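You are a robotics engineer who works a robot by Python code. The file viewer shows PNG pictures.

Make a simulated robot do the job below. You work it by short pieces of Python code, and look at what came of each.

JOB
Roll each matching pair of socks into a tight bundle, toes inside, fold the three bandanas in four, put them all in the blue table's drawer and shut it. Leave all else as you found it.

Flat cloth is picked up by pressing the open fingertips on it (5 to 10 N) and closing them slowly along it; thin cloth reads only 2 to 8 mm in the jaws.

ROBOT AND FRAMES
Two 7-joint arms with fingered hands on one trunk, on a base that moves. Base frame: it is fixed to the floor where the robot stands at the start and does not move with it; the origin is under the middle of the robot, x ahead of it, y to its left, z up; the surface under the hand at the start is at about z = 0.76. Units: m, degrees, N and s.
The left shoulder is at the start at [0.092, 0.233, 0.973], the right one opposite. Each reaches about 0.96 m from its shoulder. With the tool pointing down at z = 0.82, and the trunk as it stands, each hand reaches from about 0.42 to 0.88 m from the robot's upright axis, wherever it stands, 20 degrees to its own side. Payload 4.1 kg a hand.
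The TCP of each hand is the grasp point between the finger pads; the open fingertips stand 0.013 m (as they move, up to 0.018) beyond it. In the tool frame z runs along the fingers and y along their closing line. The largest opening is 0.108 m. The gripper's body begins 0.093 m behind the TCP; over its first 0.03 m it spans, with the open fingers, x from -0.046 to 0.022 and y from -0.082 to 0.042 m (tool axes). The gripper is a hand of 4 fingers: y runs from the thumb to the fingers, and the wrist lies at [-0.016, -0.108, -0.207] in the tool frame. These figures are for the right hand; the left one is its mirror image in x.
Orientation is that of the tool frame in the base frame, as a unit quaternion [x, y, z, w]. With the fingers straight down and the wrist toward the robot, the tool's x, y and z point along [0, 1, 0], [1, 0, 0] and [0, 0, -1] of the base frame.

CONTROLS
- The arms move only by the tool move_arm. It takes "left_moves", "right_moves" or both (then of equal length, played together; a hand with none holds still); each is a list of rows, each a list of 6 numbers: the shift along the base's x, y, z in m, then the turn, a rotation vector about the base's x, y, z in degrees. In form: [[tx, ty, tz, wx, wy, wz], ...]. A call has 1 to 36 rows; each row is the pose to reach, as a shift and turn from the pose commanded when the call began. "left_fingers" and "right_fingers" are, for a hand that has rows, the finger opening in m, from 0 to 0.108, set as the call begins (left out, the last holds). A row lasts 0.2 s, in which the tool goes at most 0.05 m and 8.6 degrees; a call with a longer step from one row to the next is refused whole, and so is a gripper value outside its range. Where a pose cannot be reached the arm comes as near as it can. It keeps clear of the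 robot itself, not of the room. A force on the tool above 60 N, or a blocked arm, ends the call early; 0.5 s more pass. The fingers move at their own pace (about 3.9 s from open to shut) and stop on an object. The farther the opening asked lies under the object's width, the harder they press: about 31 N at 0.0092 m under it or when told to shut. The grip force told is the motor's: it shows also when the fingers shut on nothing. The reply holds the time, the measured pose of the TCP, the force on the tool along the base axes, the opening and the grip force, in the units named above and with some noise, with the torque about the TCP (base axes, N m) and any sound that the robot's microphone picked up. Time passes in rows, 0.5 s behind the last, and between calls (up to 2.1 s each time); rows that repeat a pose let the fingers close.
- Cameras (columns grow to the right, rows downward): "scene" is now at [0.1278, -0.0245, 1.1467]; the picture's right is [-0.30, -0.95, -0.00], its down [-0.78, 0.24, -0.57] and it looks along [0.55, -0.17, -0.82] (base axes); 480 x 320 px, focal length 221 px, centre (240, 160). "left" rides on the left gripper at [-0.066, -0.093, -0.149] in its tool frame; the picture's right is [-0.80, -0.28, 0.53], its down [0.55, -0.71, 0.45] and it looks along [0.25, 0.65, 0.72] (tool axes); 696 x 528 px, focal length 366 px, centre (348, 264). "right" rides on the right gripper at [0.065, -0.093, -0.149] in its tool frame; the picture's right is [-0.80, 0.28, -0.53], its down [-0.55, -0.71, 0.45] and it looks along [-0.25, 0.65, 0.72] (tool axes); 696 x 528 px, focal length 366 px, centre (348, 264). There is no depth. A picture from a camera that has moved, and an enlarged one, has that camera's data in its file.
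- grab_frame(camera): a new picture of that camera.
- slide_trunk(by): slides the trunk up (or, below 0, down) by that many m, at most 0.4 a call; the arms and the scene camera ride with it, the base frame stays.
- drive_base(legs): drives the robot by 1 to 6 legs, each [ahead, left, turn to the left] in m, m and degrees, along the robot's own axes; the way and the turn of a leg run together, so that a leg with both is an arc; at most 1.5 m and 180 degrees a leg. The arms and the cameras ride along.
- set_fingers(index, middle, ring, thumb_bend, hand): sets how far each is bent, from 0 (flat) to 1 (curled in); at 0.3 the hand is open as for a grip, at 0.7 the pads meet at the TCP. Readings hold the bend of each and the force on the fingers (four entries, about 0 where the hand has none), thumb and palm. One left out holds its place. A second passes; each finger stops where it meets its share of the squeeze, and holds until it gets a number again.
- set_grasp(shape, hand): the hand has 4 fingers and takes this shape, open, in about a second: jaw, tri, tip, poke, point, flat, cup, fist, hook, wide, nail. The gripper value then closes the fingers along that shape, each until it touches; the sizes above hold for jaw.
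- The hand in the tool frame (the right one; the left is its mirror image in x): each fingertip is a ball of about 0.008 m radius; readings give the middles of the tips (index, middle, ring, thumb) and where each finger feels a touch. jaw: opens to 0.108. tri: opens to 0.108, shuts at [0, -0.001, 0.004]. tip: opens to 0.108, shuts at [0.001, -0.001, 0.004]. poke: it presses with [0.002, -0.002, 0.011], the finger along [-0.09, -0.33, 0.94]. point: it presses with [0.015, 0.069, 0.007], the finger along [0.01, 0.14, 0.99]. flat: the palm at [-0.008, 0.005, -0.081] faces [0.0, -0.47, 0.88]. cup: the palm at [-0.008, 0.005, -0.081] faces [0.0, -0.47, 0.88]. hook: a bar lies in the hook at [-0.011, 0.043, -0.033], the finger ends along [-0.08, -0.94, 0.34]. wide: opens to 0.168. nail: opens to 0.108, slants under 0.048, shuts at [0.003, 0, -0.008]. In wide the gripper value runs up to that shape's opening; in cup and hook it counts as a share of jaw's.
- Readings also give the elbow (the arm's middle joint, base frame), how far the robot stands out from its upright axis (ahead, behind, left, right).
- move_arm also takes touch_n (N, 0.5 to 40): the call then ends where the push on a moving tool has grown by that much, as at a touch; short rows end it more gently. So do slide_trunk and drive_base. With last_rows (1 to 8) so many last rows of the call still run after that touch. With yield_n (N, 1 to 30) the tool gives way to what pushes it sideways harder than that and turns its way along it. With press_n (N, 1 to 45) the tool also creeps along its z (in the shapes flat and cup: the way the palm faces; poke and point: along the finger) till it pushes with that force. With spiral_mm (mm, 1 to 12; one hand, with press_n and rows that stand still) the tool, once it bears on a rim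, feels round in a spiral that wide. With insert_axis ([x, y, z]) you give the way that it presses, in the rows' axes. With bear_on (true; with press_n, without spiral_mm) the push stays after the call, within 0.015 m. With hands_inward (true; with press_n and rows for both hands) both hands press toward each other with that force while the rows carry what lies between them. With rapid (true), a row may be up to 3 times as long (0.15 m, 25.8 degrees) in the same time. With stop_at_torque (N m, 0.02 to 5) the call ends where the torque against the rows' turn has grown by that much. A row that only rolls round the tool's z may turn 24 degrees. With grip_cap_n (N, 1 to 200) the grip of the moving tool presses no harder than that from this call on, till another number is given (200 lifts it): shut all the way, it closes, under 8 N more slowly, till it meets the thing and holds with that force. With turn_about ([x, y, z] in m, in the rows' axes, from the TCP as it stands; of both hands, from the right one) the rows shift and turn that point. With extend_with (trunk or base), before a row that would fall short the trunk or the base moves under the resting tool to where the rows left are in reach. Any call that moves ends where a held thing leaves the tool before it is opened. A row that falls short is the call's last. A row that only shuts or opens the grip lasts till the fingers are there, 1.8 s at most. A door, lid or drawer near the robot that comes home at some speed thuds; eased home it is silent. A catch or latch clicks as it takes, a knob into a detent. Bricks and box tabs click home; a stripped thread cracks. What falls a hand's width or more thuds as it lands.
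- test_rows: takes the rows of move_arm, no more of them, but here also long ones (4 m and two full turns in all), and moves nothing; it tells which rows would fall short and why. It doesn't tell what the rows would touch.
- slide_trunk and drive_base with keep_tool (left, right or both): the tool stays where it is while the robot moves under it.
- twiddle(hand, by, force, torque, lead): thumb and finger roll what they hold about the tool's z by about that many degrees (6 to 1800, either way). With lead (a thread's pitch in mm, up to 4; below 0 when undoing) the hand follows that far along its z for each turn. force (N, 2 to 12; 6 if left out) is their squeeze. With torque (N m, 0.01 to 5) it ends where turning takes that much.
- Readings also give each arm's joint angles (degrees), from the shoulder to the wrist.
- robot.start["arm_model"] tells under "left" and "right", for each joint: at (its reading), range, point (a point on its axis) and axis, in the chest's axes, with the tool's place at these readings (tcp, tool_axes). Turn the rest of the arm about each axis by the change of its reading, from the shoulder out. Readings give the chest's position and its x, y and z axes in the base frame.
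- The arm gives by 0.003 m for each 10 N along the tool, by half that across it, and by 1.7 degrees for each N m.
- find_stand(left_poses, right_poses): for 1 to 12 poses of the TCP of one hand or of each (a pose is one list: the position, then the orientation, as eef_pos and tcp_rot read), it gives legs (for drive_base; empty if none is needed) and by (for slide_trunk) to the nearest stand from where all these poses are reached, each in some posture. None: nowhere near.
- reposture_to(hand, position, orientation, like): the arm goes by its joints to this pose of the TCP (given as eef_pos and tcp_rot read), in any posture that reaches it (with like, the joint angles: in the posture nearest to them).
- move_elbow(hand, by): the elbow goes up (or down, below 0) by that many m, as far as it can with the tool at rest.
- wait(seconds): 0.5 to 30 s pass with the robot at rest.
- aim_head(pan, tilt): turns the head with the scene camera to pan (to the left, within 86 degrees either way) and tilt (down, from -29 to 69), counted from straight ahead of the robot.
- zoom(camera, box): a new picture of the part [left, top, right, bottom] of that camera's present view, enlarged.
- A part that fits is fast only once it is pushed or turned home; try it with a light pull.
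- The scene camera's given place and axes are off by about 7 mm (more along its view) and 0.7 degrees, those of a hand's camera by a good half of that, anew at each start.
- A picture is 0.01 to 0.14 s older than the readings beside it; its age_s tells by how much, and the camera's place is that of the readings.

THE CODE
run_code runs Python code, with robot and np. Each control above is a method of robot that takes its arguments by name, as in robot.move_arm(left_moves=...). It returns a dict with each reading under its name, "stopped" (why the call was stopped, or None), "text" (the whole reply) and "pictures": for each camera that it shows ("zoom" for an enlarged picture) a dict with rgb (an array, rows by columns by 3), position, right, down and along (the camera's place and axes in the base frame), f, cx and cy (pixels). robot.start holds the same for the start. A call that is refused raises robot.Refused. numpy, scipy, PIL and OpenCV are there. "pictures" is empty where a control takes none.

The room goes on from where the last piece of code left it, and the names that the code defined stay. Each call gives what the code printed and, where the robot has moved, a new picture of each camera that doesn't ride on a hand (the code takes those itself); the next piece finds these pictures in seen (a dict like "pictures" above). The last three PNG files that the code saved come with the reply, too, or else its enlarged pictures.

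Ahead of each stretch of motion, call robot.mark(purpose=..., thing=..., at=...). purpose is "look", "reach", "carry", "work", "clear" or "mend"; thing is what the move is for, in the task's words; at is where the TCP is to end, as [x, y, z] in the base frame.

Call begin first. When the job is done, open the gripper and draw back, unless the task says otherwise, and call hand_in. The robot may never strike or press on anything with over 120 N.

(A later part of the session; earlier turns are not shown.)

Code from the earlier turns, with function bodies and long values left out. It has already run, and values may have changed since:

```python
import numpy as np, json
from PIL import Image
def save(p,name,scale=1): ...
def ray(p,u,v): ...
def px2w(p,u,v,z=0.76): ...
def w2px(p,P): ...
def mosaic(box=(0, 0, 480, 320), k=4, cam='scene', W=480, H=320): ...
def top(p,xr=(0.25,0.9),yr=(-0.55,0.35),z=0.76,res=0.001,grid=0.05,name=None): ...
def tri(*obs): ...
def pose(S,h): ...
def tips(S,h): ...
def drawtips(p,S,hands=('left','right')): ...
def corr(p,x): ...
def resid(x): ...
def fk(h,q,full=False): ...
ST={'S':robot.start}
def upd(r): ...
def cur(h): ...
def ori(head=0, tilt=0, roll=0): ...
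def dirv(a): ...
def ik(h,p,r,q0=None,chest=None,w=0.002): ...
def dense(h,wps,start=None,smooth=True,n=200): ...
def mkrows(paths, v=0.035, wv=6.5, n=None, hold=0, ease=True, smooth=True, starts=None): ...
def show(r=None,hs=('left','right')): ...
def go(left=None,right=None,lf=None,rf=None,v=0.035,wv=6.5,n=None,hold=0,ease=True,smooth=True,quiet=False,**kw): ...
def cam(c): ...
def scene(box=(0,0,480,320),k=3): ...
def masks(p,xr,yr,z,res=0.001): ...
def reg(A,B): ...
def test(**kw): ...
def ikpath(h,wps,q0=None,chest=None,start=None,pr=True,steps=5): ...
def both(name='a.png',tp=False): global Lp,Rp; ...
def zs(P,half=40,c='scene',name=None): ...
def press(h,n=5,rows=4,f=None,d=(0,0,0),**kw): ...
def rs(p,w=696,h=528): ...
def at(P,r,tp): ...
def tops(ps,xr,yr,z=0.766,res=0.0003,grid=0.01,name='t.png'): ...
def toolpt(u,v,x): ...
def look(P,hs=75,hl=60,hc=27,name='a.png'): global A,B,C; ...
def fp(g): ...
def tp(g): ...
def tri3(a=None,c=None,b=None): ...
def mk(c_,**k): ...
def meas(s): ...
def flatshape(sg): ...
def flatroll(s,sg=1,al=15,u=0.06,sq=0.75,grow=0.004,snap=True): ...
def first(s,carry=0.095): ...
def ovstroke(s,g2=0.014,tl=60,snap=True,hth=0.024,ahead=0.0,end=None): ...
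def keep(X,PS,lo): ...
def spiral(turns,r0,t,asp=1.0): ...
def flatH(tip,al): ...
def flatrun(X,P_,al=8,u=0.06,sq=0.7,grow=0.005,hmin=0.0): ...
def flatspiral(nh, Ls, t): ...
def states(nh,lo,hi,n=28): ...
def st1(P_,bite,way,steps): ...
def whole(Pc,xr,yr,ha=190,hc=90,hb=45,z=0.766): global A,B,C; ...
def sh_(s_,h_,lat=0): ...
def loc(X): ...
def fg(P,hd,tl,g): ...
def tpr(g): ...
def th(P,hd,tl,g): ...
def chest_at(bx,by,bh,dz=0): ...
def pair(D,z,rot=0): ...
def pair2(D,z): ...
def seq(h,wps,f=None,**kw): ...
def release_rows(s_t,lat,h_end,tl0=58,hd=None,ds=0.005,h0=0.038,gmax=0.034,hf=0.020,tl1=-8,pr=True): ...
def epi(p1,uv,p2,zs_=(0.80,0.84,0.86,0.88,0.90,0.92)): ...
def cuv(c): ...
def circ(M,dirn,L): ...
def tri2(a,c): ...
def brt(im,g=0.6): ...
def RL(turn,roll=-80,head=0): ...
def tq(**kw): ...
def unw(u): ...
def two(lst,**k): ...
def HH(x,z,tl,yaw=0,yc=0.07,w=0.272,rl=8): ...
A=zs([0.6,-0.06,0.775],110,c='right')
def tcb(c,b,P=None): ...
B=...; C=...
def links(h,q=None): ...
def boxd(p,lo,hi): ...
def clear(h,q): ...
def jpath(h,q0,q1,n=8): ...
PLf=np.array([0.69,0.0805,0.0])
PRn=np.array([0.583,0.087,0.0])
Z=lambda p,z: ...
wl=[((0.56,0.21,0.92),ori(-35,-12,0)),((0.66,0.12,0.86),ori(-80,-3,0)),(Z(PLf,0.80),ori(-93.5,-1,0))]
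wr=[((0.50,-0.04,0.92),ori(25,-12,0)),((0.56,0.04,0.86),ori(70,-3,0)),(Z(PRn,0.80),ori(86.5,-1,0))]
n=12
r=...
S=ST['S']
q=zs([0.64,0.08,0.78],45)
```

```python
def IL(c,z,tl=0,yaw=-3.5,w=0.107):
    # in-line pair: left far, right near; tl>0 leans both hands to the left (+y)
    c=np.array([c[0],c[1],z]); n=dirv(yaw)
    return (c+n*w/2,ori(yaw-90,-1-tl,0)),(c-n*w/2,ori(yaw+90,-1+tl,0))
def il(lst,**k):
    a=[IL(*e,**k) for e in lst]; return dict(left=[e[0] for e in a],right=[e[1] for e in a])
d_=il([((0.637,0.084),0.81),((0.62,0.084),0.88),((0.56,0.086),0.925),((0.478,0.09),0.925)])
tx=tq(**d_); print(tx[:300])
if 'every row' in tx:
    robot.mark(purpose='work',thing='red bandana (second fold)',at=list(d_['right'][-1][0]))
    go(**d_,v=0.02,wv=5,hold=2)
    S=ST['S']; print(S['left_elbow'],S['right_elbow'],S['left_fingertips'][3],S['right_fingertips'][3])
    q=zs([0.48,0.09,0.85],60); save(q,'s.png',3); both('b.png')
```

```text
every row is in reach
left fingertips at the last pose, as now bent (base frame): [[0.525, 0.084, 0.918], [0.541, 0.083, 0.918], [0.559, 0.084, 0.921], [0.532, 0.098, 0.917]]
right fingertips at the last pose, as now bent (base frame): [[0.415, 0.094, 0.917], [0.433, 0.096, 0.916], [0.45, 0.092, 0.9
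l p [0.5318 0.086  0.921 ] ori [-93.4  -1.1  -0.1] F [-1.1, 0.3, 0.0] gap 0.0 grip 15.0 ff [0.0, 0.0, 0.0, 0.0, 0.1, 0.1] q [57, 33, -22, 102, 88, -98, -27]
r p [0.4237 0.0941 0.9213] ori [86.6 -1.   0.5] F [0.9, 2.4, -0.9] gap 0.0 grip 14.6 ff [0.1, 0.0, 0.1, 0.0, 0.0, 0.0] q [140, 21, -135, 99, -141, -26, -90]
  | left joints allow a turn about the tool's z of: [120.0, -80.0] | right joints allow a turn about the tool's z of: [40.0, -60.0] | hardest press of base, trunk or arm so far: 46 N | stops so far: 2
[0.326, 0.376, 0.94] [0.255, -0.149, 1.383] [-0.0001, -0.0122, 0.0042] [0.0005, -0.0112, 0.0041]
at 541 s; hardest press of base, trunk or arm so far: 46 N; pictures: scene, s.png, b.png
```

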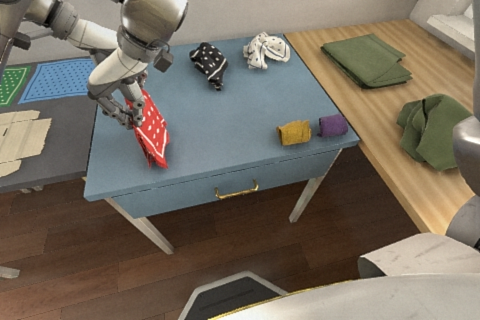

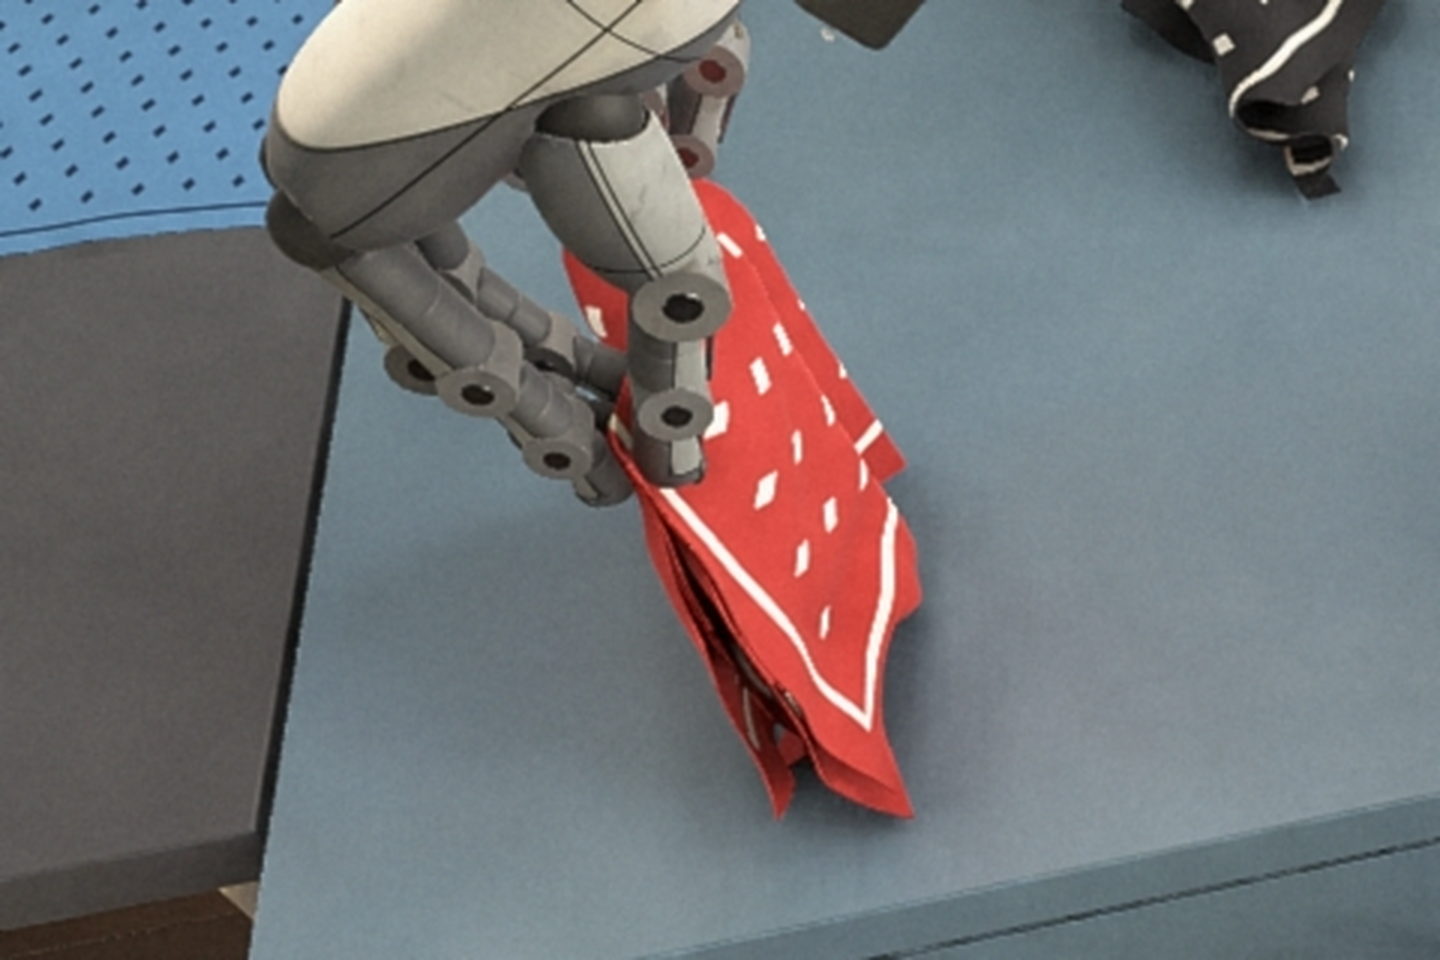

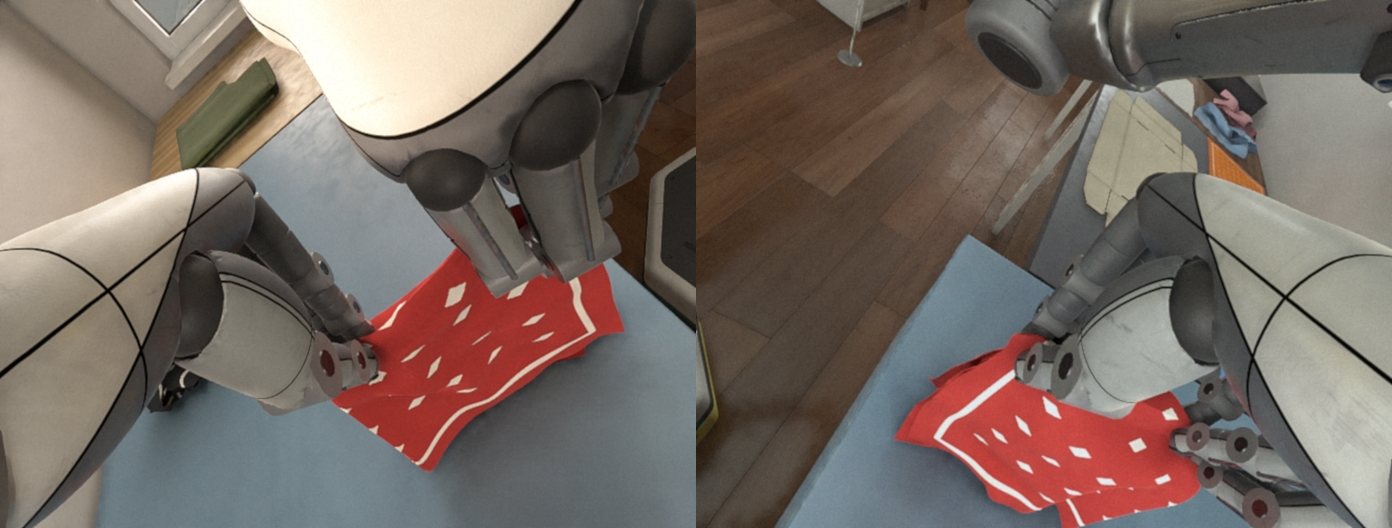

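```python
d_=il([((0.478,0.068),0.912,5),((0.478,0.10),0.892,10),((0.478,0.15),0.857,18),((0.478,0.195),0.817,26),((0.478,0.226),0.787,30)],w=0.109)
tx=tq(**d_); print(tx[:300])
ikpath('left',d_['left'],steps=2)
if 'every row' in tx:
    robot.mark(purpose='carry',thing='red bandana (folded)',at=list(d_['right'][-1][0]))
    go(**d_,v=0.018,wv=5)
    S=ST['S']; print(S['left_elbow'],S['right_elbow'],S['left_fingertips'][3],S['right_fingertips'][3])
    q=zs([0.48,0.15,0.78],45); save(q,'s.png',3); both('b.png')
```

```text
right hand would fall short: row 3, 4, 5 (row 3: the arm would meet the robot's body; short by 0.06 m and 8.0 degrees; the last pose is in reach with the trunk moved by 0.05 m; with extend_with the robot looks for a place from which the rows are in reach)
left fingertips at the last pose, as now ben
l [0.5324 0.0647 0.912 ] [-93.  -6.   0.] [ 55  30 -22 101  88 -95 -29] err 0.000 0.0 elb [0.32 0.37 0.93]
l [0.5324 0.0967 0.892 ] [-93. -11.  -0.] [ 50  32 -17 101  91 -93 -34] err 0.000 0.0 elb [0.3  0.39 0.9 ]
l [0.5324 0.1467 0.857 ] [-94. -19.   0.] [ 42  34 -11  98  96 -92 -44] err 0.000 0.0 elb [0.27 0.42 0.87]
l [0.5324 0.1917 0.817 ] [-93. -27.  -0.] [ 36  35  -5  91 102 -93 -56] err 0.000 0.0 elb [0.24 0.43 0.85]
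l [0.5324 0.2227 0.787 ] [-94. -31.   0.] [ 34  35  -3  84 105 -94 -63] err 0.000 0.0 elb [0.23 0.43 0.84]
at 541 s; hardest press of base, trunk or arm so far: 46 N; pictures: scene
```

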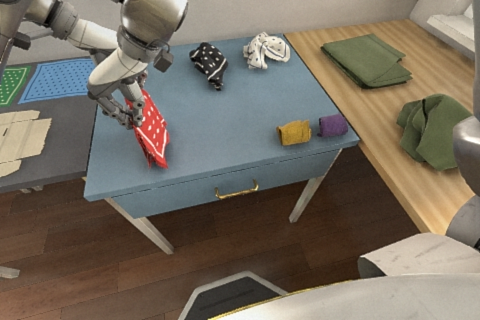

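```python
def IL(c,z,tl=0,tr=None,yaw=-3.5,w=0.107):
    tr=tl if tr is None else tr
    c=np.array([c[0],c[1],z]); n=dirv(yaw)
    return (c+n*w/2,ori(yaw-90,-1-tl,0)),(c-n*w/2,ori(yaw+90,-1+tr,0))
for k in (0,0.3,0.6):
    d_=il([((0.48,0.068),0.912,5,0),((0.48,0.10),0.892,10,10*k),((0.48,0.15),0.857,18,18*k),((0.48,0.195),0.817,26,26*k),((0.48,0.226),0.787,30,30*k)],w=0.109)
    print(k,tq(**d_)[:200])
ikpath('right',d_['right'],steps=2)
```

```text
0 right hand would fall short: row 5 (row 5: the arm would meet the robot's body; short by 0.032 m and 0.0 degrees; another posture of the arm reaches the last pose; with extend_with the robot looks for
0.3 right hand would fall short: row 3, 4, 5 (row 3: the arm would meet the robot's body; short by 0.009 m and 0.0 degrees; another posture of the arm reaches the last pose; with extend_with the robot loo
0.6 right hand would fall short: row 3, 4, 5 (row 3: the arm would meet the robot's body; short by 0.041 m and 3.0 degrees; another posture of the arm reaches the last pose; with extend_with the robot loo
r [0.4256 0.0713 0.912 ] [86. -1.  0.] [ 138   24 -136  101 -142  -25  -93] err 0.000 0.0 elb [ 0.27 -0.17  1.38]
r [0.4256 0.1033 0.892 ] [86.  5.  0.] [ 141   14 -137   95 -142  -27  -86] err 0.000 0.0 elb [ 0.25 -0.1   1.37]
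r [0.4256 0.1533 0.857 ] [87. 10.  0.] [ 141    2 -138   86 -143  -29  -78] err 0.000 0.0 elb [ 0.24 -0.03  1.33]
r [0.4256 0.1983 0.817 ] [86. 15.  0.] [ 139  -10 -140   76 -145  -32  -68] err 0.000 0.0 elb [0.23 0.03 1.28]
r [0.4256 0.2293 0.787 ] [87. 17.  0.] [ 137  -17 -143   67 -147  -35  -62] err 0.000 0.0 elb [0.22 0.06 1.24]
at 541 s; hardest press of base, trunk or arm so far: 46 N; pictures: scene
```

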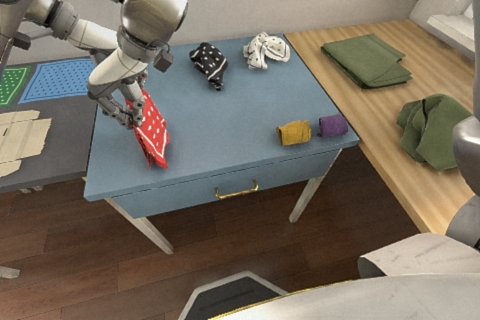

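```python
d_=il([((0.478,0.13),0.912,-3),((0.478,0.10),0.892,-10),((0.478,0.05),0.857,-18),((0.478,0.005),0.817,-26),((0.478,-0.028),0.787,-30)],w=0.109)
tx=tq(**d_); print(tx[:300])
ikpath('left',d_['left'],steps=2)
if 'every row' in tx:
    robot.mark(purpose='carry',thing='red bandana (folded)',at=list(d_['right'][-1][0]))
    go(**d_,v=0.018,wv=5)
    S=ST['S']; print(S['left_elbow'],S['right_elbow'],S['left_fingertips'][3],S['right_fingertips'][3])
    q=zs([0.48,0.04,0.78],45); save(q,'s.png',3); both('b.png')
```

```text
every row is in reach
left fingertips at the last pose, as now bent (base frame): [[0.526, -0.031, 0.783], [0.542, -0.032, 0.783], [0.56, -0.033, 0.787], [0.533, -0.019, 0.79]]
right fingertips at the last pose, as now bent (base frame): [[0.42, -0.018, 0.785], [0.434, -0.023, 0.783], [0.45, -0.027,
l [0.5324 0.1267 0.912 ] [-93.   2.   0.] [  56   36  -22  101   89 -100  -30] err 0.000 0.0 elb [0.32 0.4  0.94]
l [0.5324 0.0967 0.892 ] [-93.   9.   0.] [  58   32  -29  101   83 -101  -27] err 0.000 0.0 elb [0.33 0.37 0.95]
l [0.5324 0.0467 0.857 ] [-94.  17.   0.] [  61   26  -38   98   76 -101  -24] err 0.000 0.0 elb [0.35 0.33 0.95]
l [0.5324 0.0017 0.817 ] [-94.  25.  -0.] [  64   19  -46   91   69 -101  -22] err 0.000 0.0 elb [0.36 0.27 0.95]
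l [ 0.5324 -0.0313  0.787 ] [-94.  29.   0.] [  66   14  -51   84   66 -100  -22] err 0.000 0.0 elb [0.36 0.24 0.94]
l p [ 0.5316 -0.0316  0.7875] ori [-93.5  28.7   0.3] F [-1.0, 0.6, 1.2] gap 0.0 grip 15.1 ff [0.0, 0.0, 0.1, 0.0, 0.0, 0.0] q [67, 16, -54, 87, 68, -97, -20]
r p [ 0.4235 -0.0266  0.7868] ori [ 86.4 -30.9   0. ] F [-0.4, 3.3, 1.2] gap 0.0 grip 15.3 ff [0.0, 0.0, 0.0, 0.0, 0.0, 0.0] q [91, 55, -112, 105, -146, -24, -133]
  | left joints allow a turn about the tool's z of: [60.0, -80.0] | right joints allow a turn about the tool's z of: [140.0, -60.0] | hardest press of base, trunk or arm so far: 46 N | stops so far: 2
[0.359, 0.245, 0.952] [0.324, -0.435, 1.153] [-0.0001, -0.0122, 0.0042] [0.0005, -0.0112, 0.0041]
at 546 s; hardest press of base, trunk or arm so far: 46 N; pictures: scene, s.png, b.png
```

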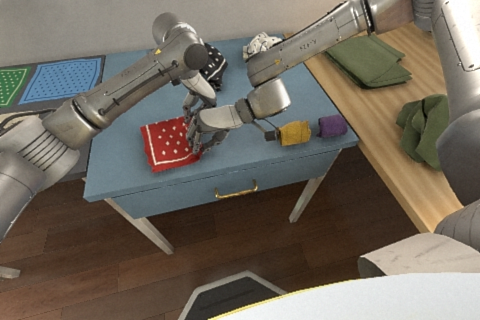

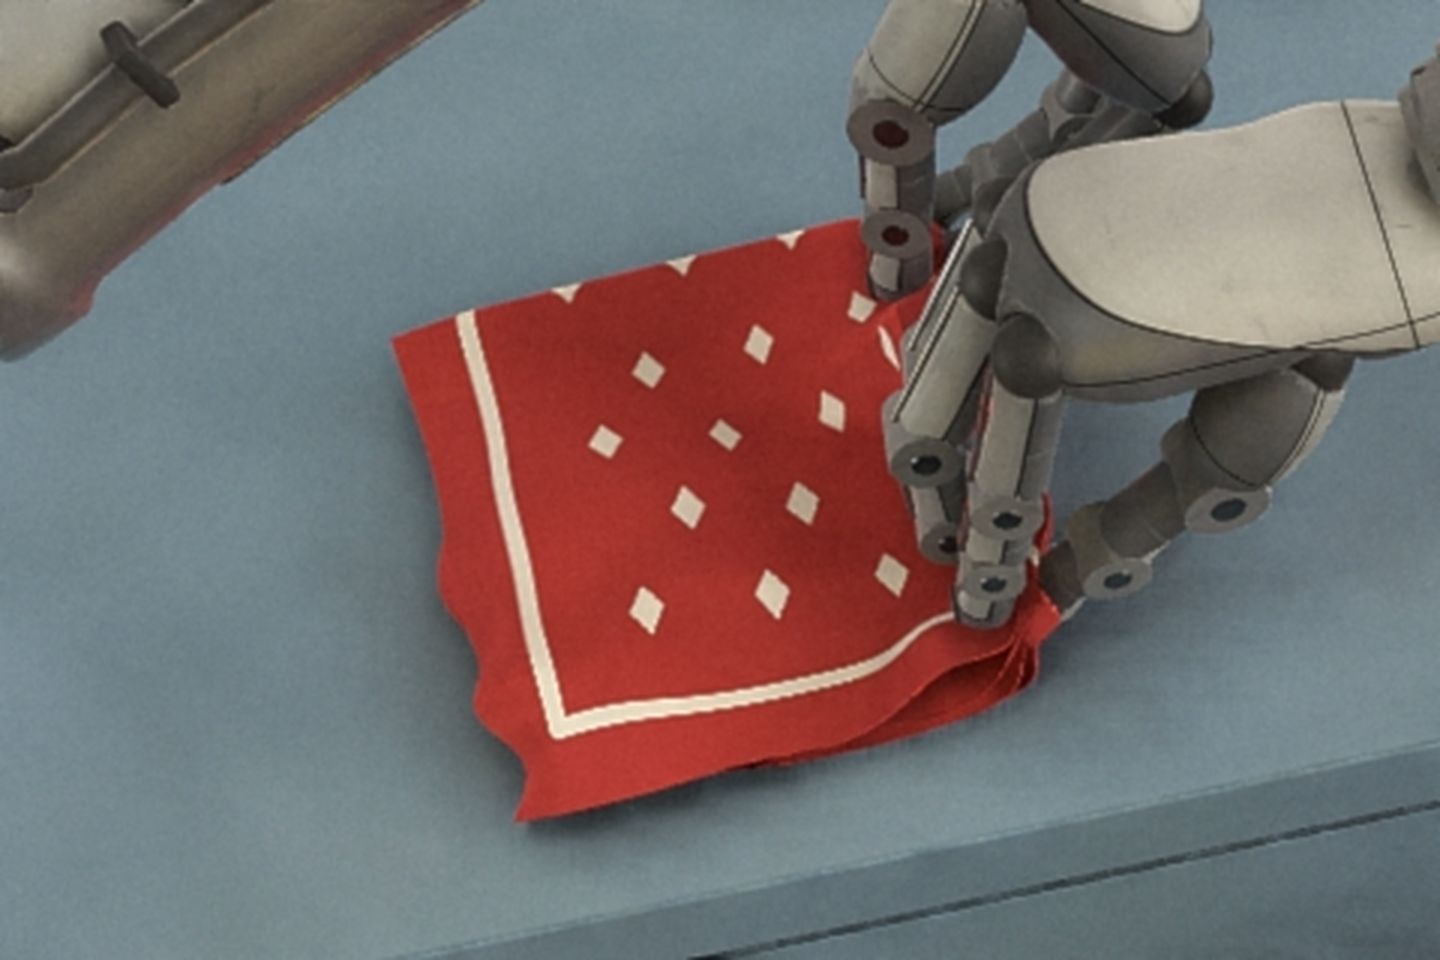

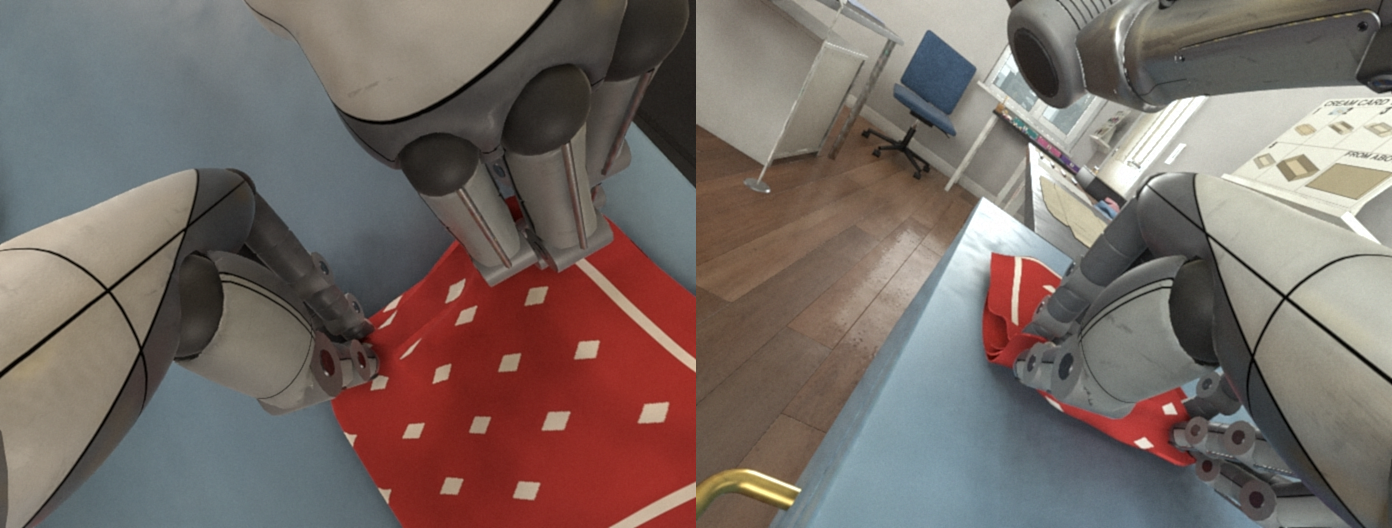

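```python
robot.mark(purpose='clear',thing='red bandana (folded)',at=[0.47,-0.12,0.90])
d_=il([((0.478,-0.033),0.787,-30)],w=0.109)
go(**d_,lf=0.024,rf=0.024,n=2,hold=3)
d_=il([((0.478,-0.06),0.795,-25),((0.478,-0.075),0.83,-12)],w=0.112)
d_['left']+=[((0.57,-0.01,0.89),ori(-70,-3,0))]
d_['right']+=[((0.47,-0.15,0.90),ori(50,-8,0))]
tx=tq(**d_); print(tx[:200])
if 'every row' in tx:
    go(**d_,v=0.022,wv=6)
    S=ST['S']; print(S['left_elbow'],S['right_elbow'])
    q=zs([0.48,0.04,0.78],40); save(q,'s.png',3); both('b.png')
```

```text
l p [ 0.533  -0.0357  0.787 ] ori [-93.7  29.4  -0.3] F [-1.6, 1.4, 1.6] gap 0.023 grip 0.0 ff [0.1, 0.1, 0.0, 0.0, 0.1, 0.1] q [67, 15, -54, 85, 68, -98, -20]
r p [ 0.4231 -0.0277  0.7864] ori [ 86.5 -31.4   0. ] F [-2.7, 1.5, -0.7] gap 0.0234 grip 0.2 ff [0.1, 0.0, 0.0, 0.1, 0.1, 0.0] q [90, 55, -112, 104, -146, -25, -133]
  | left joints allow a turn about the tool's z of: [60.0, -80.0] | right joints allow a turn about the tool's z of: [140.0, -60.0] | hardest press of base, trunk or arm so far: 46 N | stops so far: 2
every row is in reach
left fingertips at the last pose, as now bent (base frame): [[0.568, -0.032, 0.887], [0.585, -0.026, 0.887], [0.603, -0.019, 0.891], [0.564, 0.01, 0.885]]
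right fingertips at the
l p [ 0.57   -0.0096  0.8895] ori [-69.9  -3.2   0.1] F [0.1, -0.4, 1.9] gap 0.0228 grip 0.1 ff [0.0, 0.0, 0.1, 0.1, 0.0, 0.0] q [57, 25, -33, 101, 66, -84, -4]
r p [ 0.4707 -0.1507  0.9006] ori [50.2 -7.8 -0.2] F [-1.2, 2.9, -0.5] gap 0.0232 grip 0.1 ff [0.0, 0.0, 0.0, 0.0, 0.0, 0.0] q [133, 57, -144, 116, -136, -3, -102]
  | left joints allow a turn about the tool's z of: [160.0, -170.0] | right joints allow a turn about the tool's z of: [360.0, -80.0] | hardest press of base, trunk or arm so far: 46 N | stops so far: 2
[0.334, 0.326, 0.923] [0.239, -0.392, 1.361]
at 551 s; hardest press of base, trunk or arm so far: 46 N; pictures: scene, s.png, b.png
```

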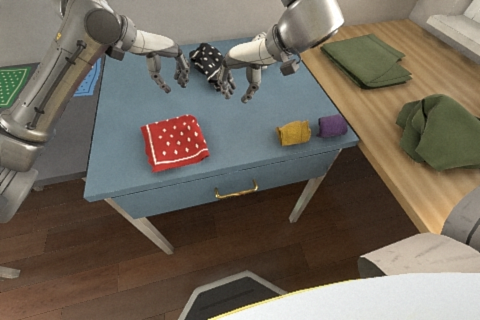

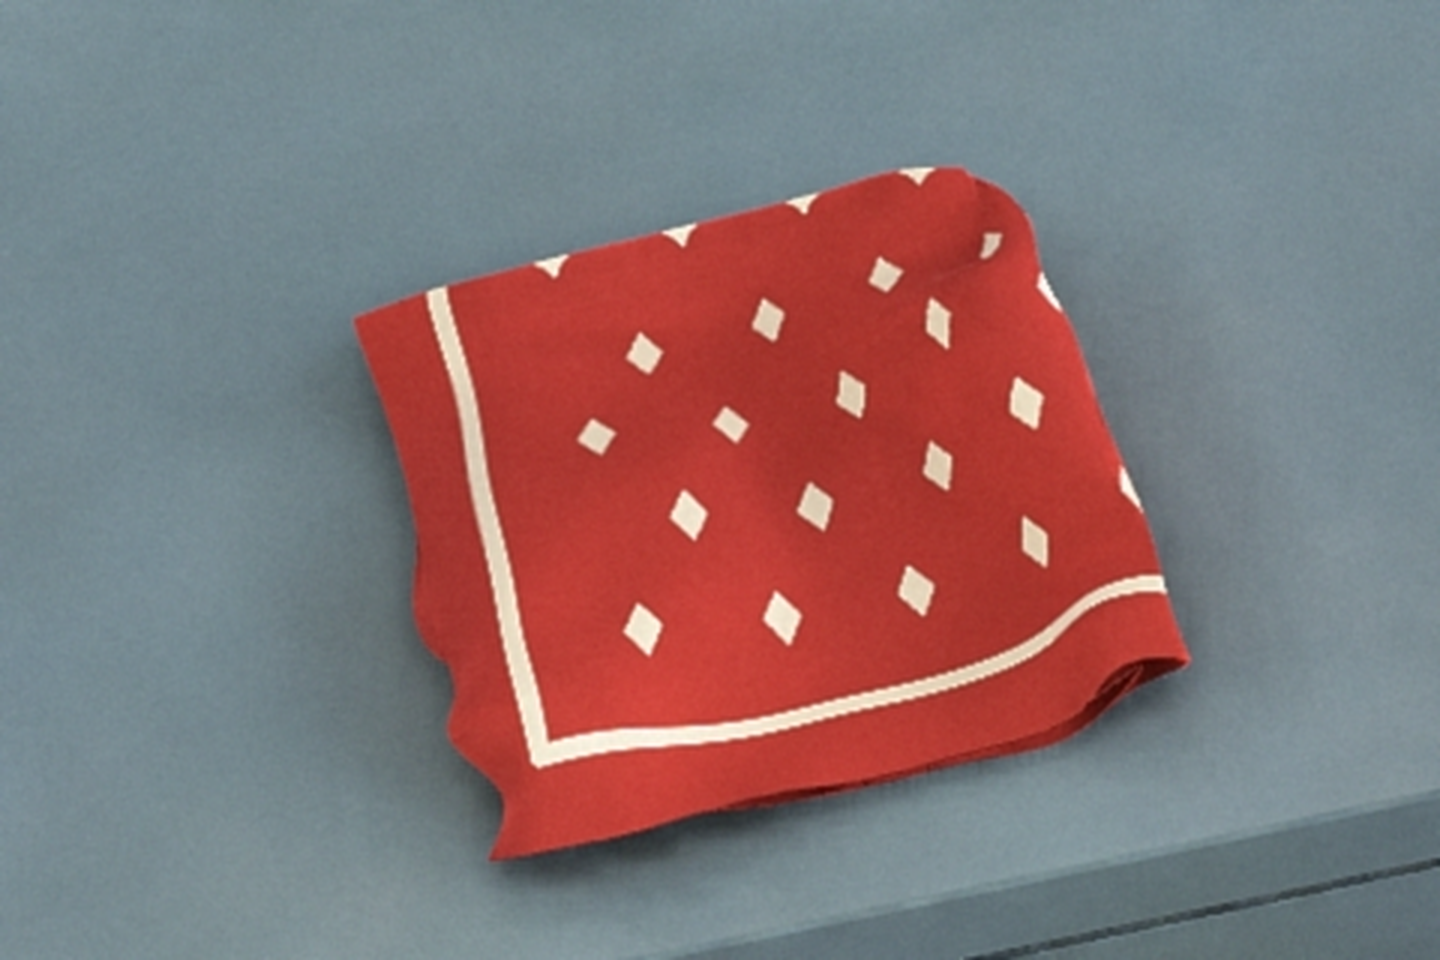

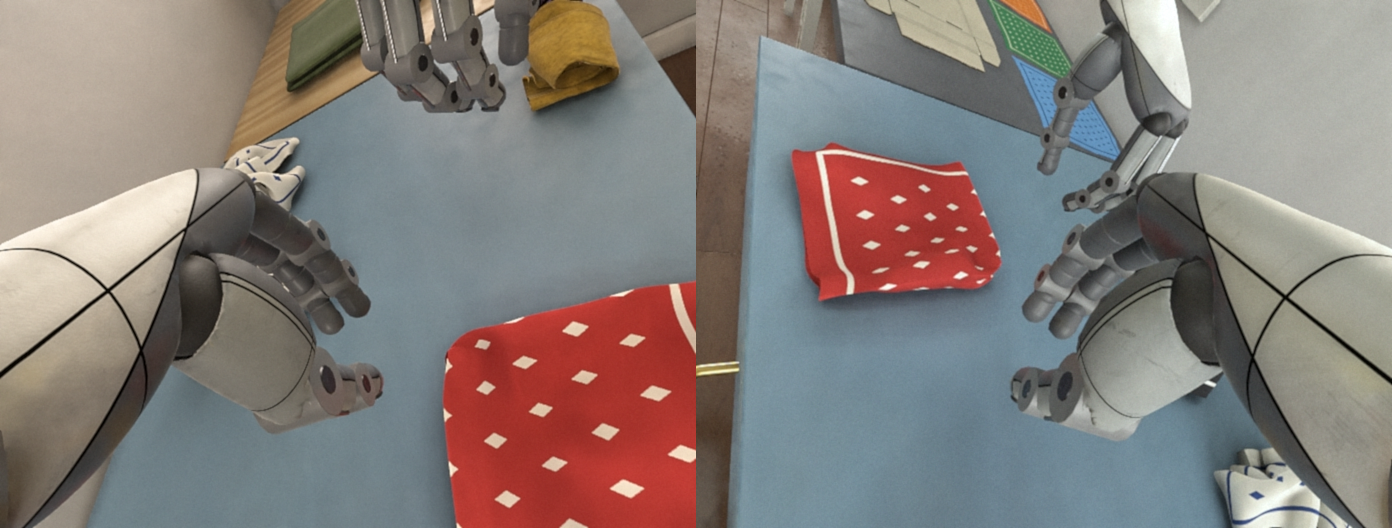

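```python
wl=[((0.60,0.03,0.90),ori(-25,-3,0))]; wr=[((0.55,-0.22,0.89),ori(0,-3,0))]
tx=tq(left=wl,right=wr); print(tx[:200])
robot.mark(purpose='reach',thing='black bandana',at=[0.61,-0.22,0.89])
go(left=wl,right=wr,rf=0.046,wv=7)
r=upd(robot.drive_base(legs=[[0.06,0,0]])); show(r); S=ST['S']; print(S['robot x, y, heading'],S['left_elbow'],S['right_elbow'])
both('b.png'); look([0.76,-0.15,0.78],120,110,30,'a.png')
```

```text
every row is in reach
left fingertips at the last pose, as now bent (base frame): [[0.614, 0.013, 0.898], [0.622, 0.029, 0.898], [0.63, 0.046, 0.901], [0.581, 0.039, 0.895]]
right fingertips at the la
l p [0.6004 0.0296 0.9002] ori [-25.2  -2.8  -0. ] F [0.5, -0.1, 0.5] gap 0.0228 grip 0.0 ff [0.0, 0.0, 0.0, 0.1, 0.0, 0.1] q [56, 24, -36, 106, 37, -93, 37]
r p [ 0.5492 -0.2201  0.8902] ori [-0.2 -3.2  0.1] F [-1.3, 2.7, -0.7] gap 0.0431 grip 0.0 ff [0.0, 0.1, 0.1, 0.1, 0.1, 0.1] q [124, 59, -134, 107, -111, 34, -94]
  | left joints allow a turn about the tool's z of: [140.0, -130.0] | right joints allow a turn about the tool's z of: [320.0, -10.0] | hardest press of base, trunk or arm so far: 46 N | stops so far: 2
l p [0.6616 0.0295 0.8991] ori [-25.2  -2.7   0. ] F [-0.6, 1.7, 0.5] gap 0.0228 grip 0.1 ff [0.1, 0.0, 0.0, 0.1, 0.1, 0.1] q [56, 24, -36, 106, 37, -93, 37]
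r p [ 0.6115 -0.2197  0.8886] ori [-0.1 -3.1  0. ] F [-1.0, 1.5, 0.7] gap 0.0431 grip 0.0 ff [0.1, 0.0, 0.1, 0.0, 0.0, 0.1] q [124, 58, -134, 107, -110, 33, -94]
  | hardest press of base, trunk or arm so far: 46 N | stops so far: 2
[-0.0318, -0.0015, -0.0] [0.389, 0.319, 0.907] [0.321, -0.409, 1.323]
at 555 s; hardest press of base, trunk or arm so far: 46 N; pictures: scene, b.png, a.png
```

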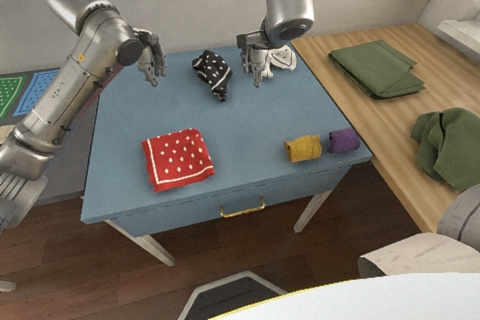

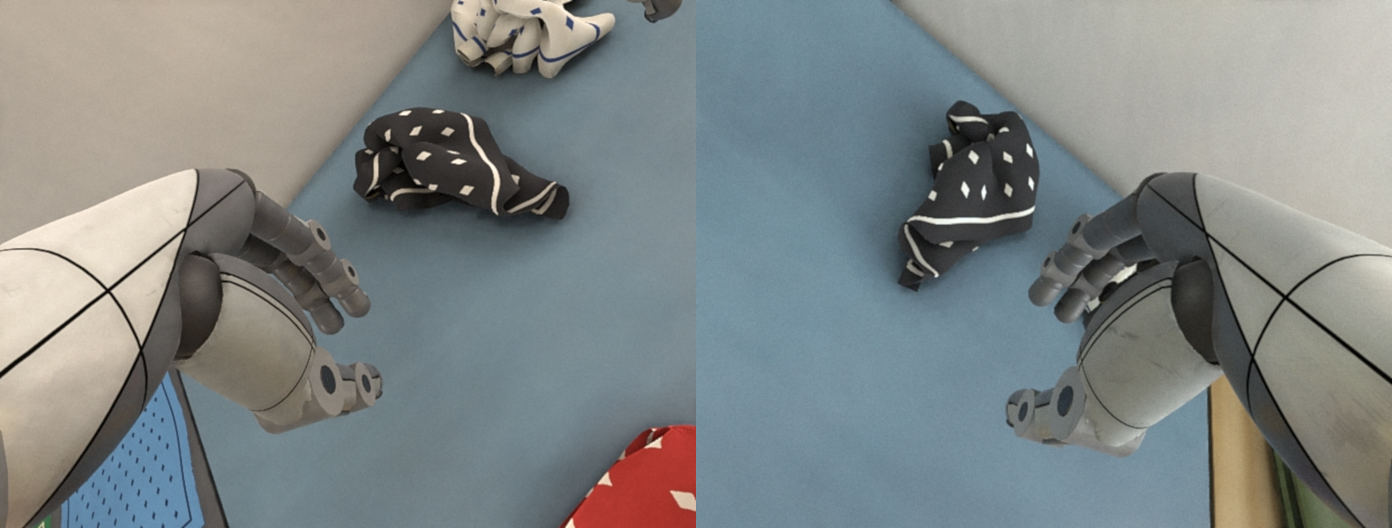

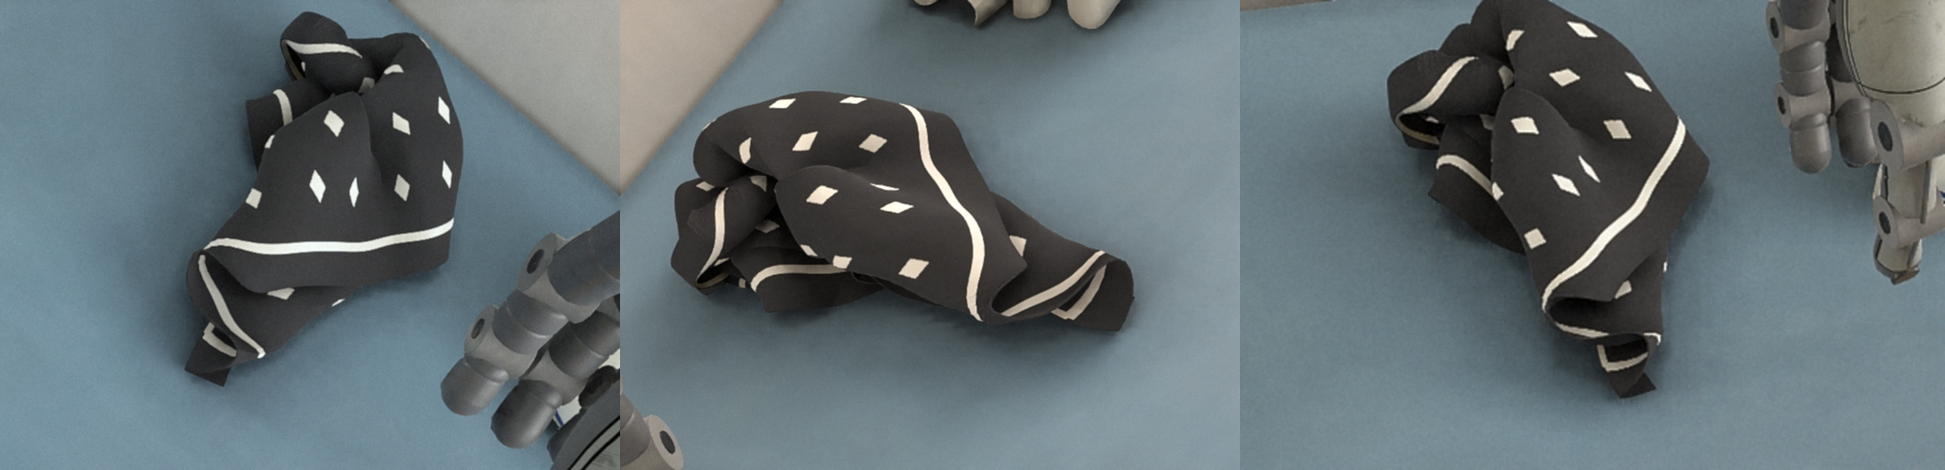

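```python
def look2(P,hs,hl,hc,name,g=0.55):
    global A,B,C
    A=zs(P,hs,c='right'); C=zs(P,hl,c='left'); B=zs(P,hc)
    Image.fromarray(np.hstack([brt(rs(A,620,470),g),brt(rs(C,620,470),g),brt(rs(B,705,470),g)])).save(name)
look2([0.83,-0.09,0.78],50,50,18,'b.png'); A1,C1,B1=A,C,B
look2([0.69,-0.14,0.775],55,50,18,'a.png')
```

```text
at 555 s; hardest press of base, trunk or arm so far: 46 N; pictures: b.png, a.png
```

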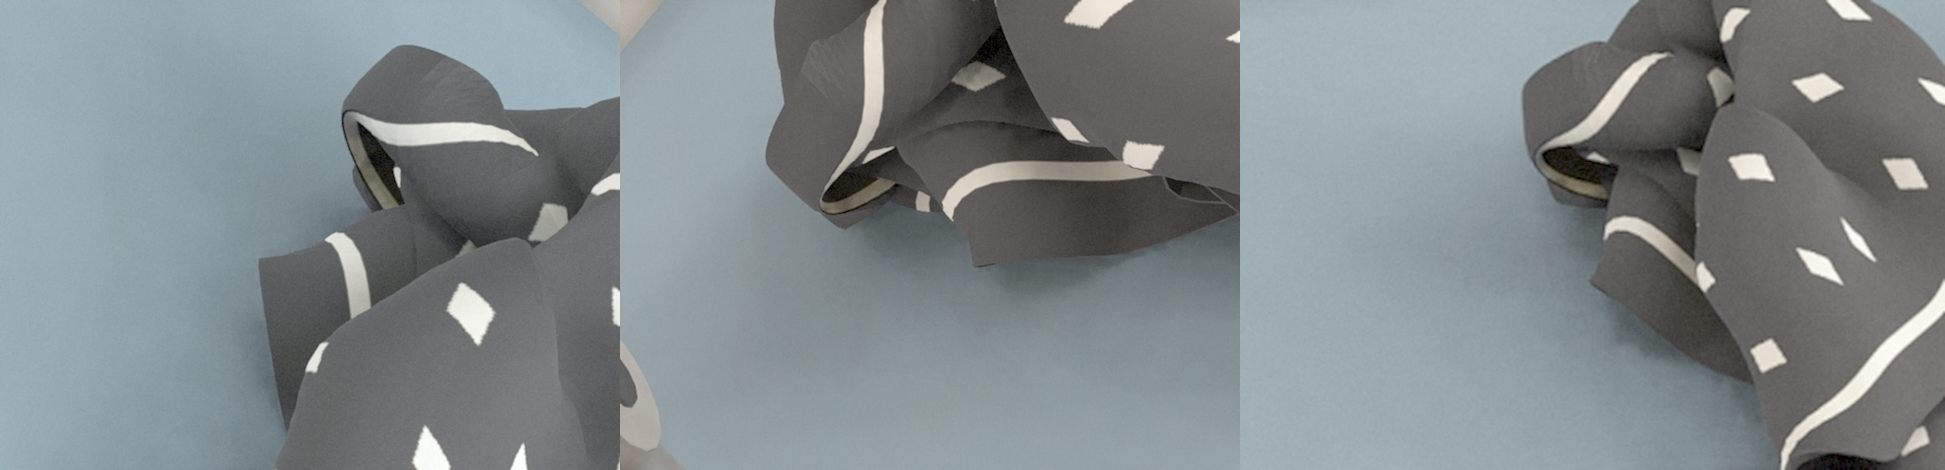

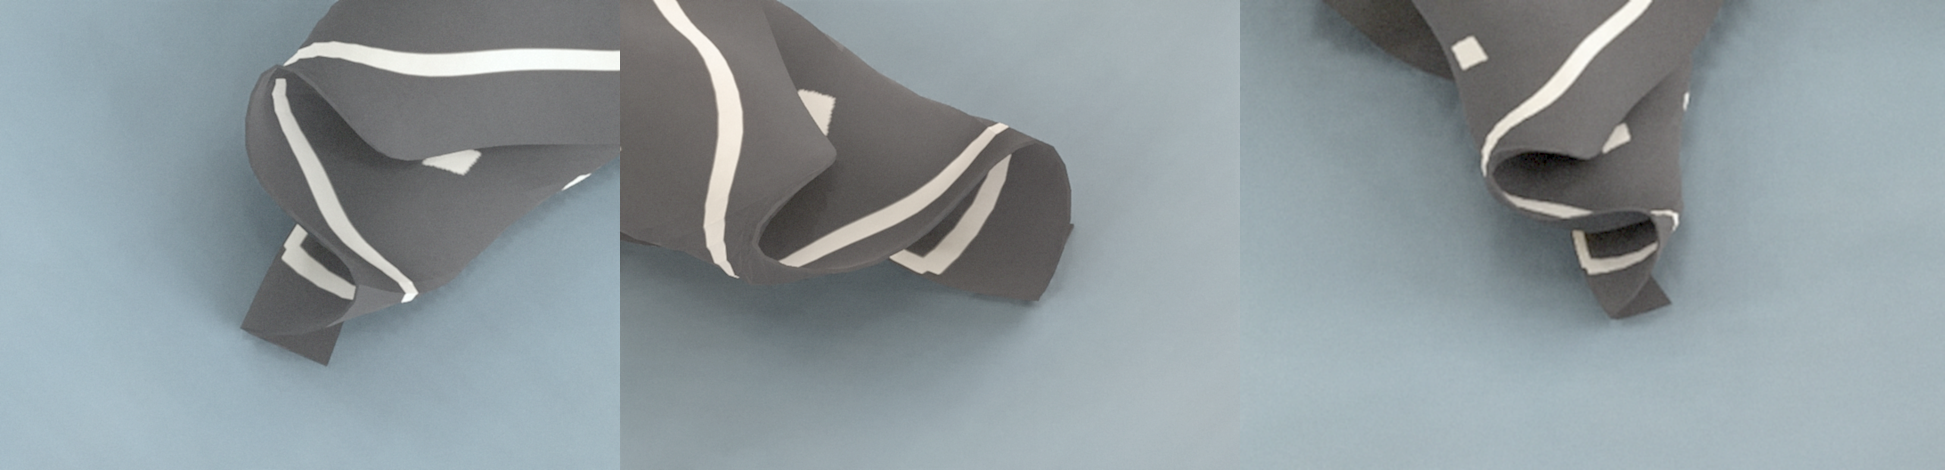

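```python
pts={'bcorner':dict(a=(285,256),c=(930,272),b=(1589,271)),'foldcorner':dict(a=(241,327),c=(1038,301),b=(1617,318)),'tip':dict(a=(328,365),b=(1671,303)),
'curl border':dict(a=(412,296),c=(1003,126),b=(1676,217)),'kink':dict(a=(392,158),c=(835,155),b=(1592,158)),'diamond':dict(a=(467,176),b=(1629,140))}
for k,v in pts.items(): print(k,tri3(**v))
def trace(p,uvs,p2):
    pass
tops([A,C,B],(0.65,0.76),(-0.19,-0.09),z=0.765,res=0.00018,grid=0.01,name='t.png')
im=np.asarray(Image.open('t.png')); Image.fromarray(brt(im,0.6)).save('t.png')
```

```text
bcorner (array([ 0.6908, -0.1384,  0.7639]), [0.0005, 0.001, 0.0006])
foldcorner (array([ 0.6727, -0.1402,  0.7628]), [0.0009, 0.0005, 0.001])
tip (array([ 0.6771, -0.1564,  0.7597]), [0.0001, 0.0001])
curl border (array([ 0.6894, -0.1621,  0.7769]), [0.0003, 0.0008, 0.0006])
kink (array([ 0.7087, -0.1446,  0.7842]), [0.0004, 0.0002, 0.0005])
diamond (array([ 0.7218, -0.158 ,  0.7767]), [0.0003, 0.0003])
at 555 s; hardest press of base, trunk or arm so far: 46 N; pictures: t.png
```

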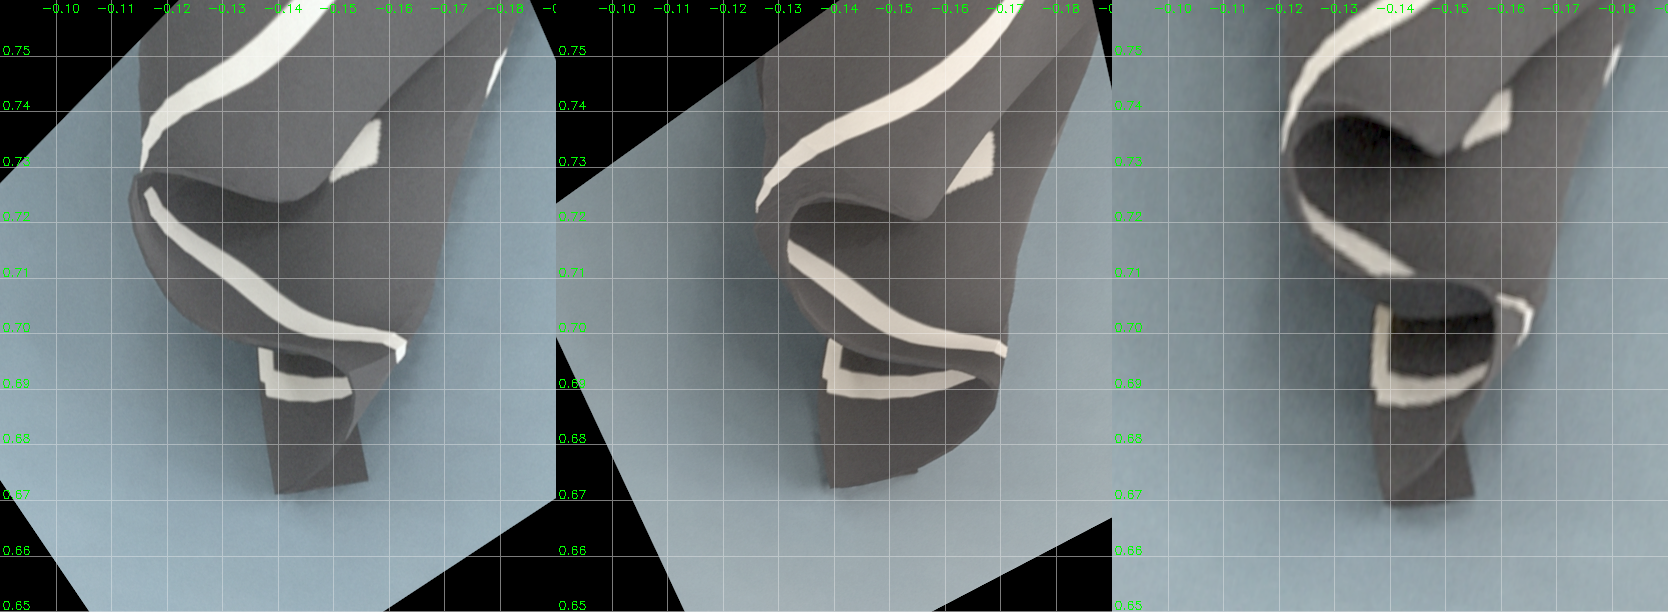

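```python
Gb=np.array([0.689,-0.149,0.0])
wl=[((0.685,-0.09,0.87),ori(-70,-2,0)),(Z(Gb,0.82),ori(-88,-1,0)),(Z(Gb,0.777),ori(-90,-1,0))]
wr=[((0.59,-0.29,0.91),ori(0,-3,12)),((0.585,-0.31,0.93),ori(0,-3,25)),((0.585,-0.31,0.94),ori(0,-3,35))]
tx=tq(left=wl,right=wr); print(tx[:200]); ikpath('left',wl,steps=2)
if 'every row' in tx:
    robot.mark(purpose='reach',thing='black bandana (corner)',at=list(Z(Gb,0.773)))
    go(left=wl,right=wr,lf=0.042,rf=0.027,v=0.025,wv=7)
    S=ST['S']; print(S['left_elbow'],S['right_elbow'],tips(S,'left'))
    look2([0.69,-0.145,0.775],60,90,20,'a.png')
```

```text
every row is in reach
left fingertips at the last pose, as now bent (base frame): [[0.678, -0.169, 0.774], [0.696, -0.169, 0.774], [0.715, -0.169, 0.778], [0.689, -0.128, 0.774]]
right fingertips at t
l [ 0.685 -0.09   0.87 ] [-70.  -2.   0.] [ 66  14 -36  78  63 -79 -11] err 0.000 0.0 elb [0.42 0.23 0.95]
l [ 0.689 -0.149  0.82 ] [-88.  -1.   0.] [ 73   4 -37  54  73 -76 -38] err 0.000 0.0 elb [0.42 0.16 0.98]
l [ 0.689 -0.149  0.777] [-90.  -1.   0.] [ 72   2 -38  49  74 -74 -45] err 0.000 0.0 elb [0.42 0.15 0.97]
l p [ 0.6882 -0.1495  0.7782] ori [-90.   -1.1  -0.1] F [0.1, 1.8, 0.2] gap 0.0416 grip 0.0 ff [0.0, 0.0, 0.0, 0.0, 0.0, 0.1] q [71, 4, -40, 52, 76, -73, -43]
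r p [ 0.5835 -0.311   0.9404] ori [ 0.  -2.9 34.9] F [-0.1, 3.1, 1.0] gap 0.0267 grip 0.1 ff [0.0, 0.0, 0.1, 0.0, 0.0, 0.0] q [88, 94, -105, 105, -45, 18, -173]
  | left joints allow a turn about the tool's z of: [10.0, -120.0] | right joints allow a turn about the tool's z of: [0.0, 0.0] | hardest press of base, trunk or arm so far: 46 N | stops so far: 2
[0.417, 0.159, 0.967] [0.177, -0.586, 1.192] [[ 0.6798 -0.1776  0.7755]
 [ 0.6974 -0.1778  0.7745]
 [ 0.7163 -0.1783  0.7781]
 [ 0.6901 -0.121   0.775 ]]
at 559 s; hardest press of base, trunk or arm so far: 46 N; pictures: scene, a.png
```

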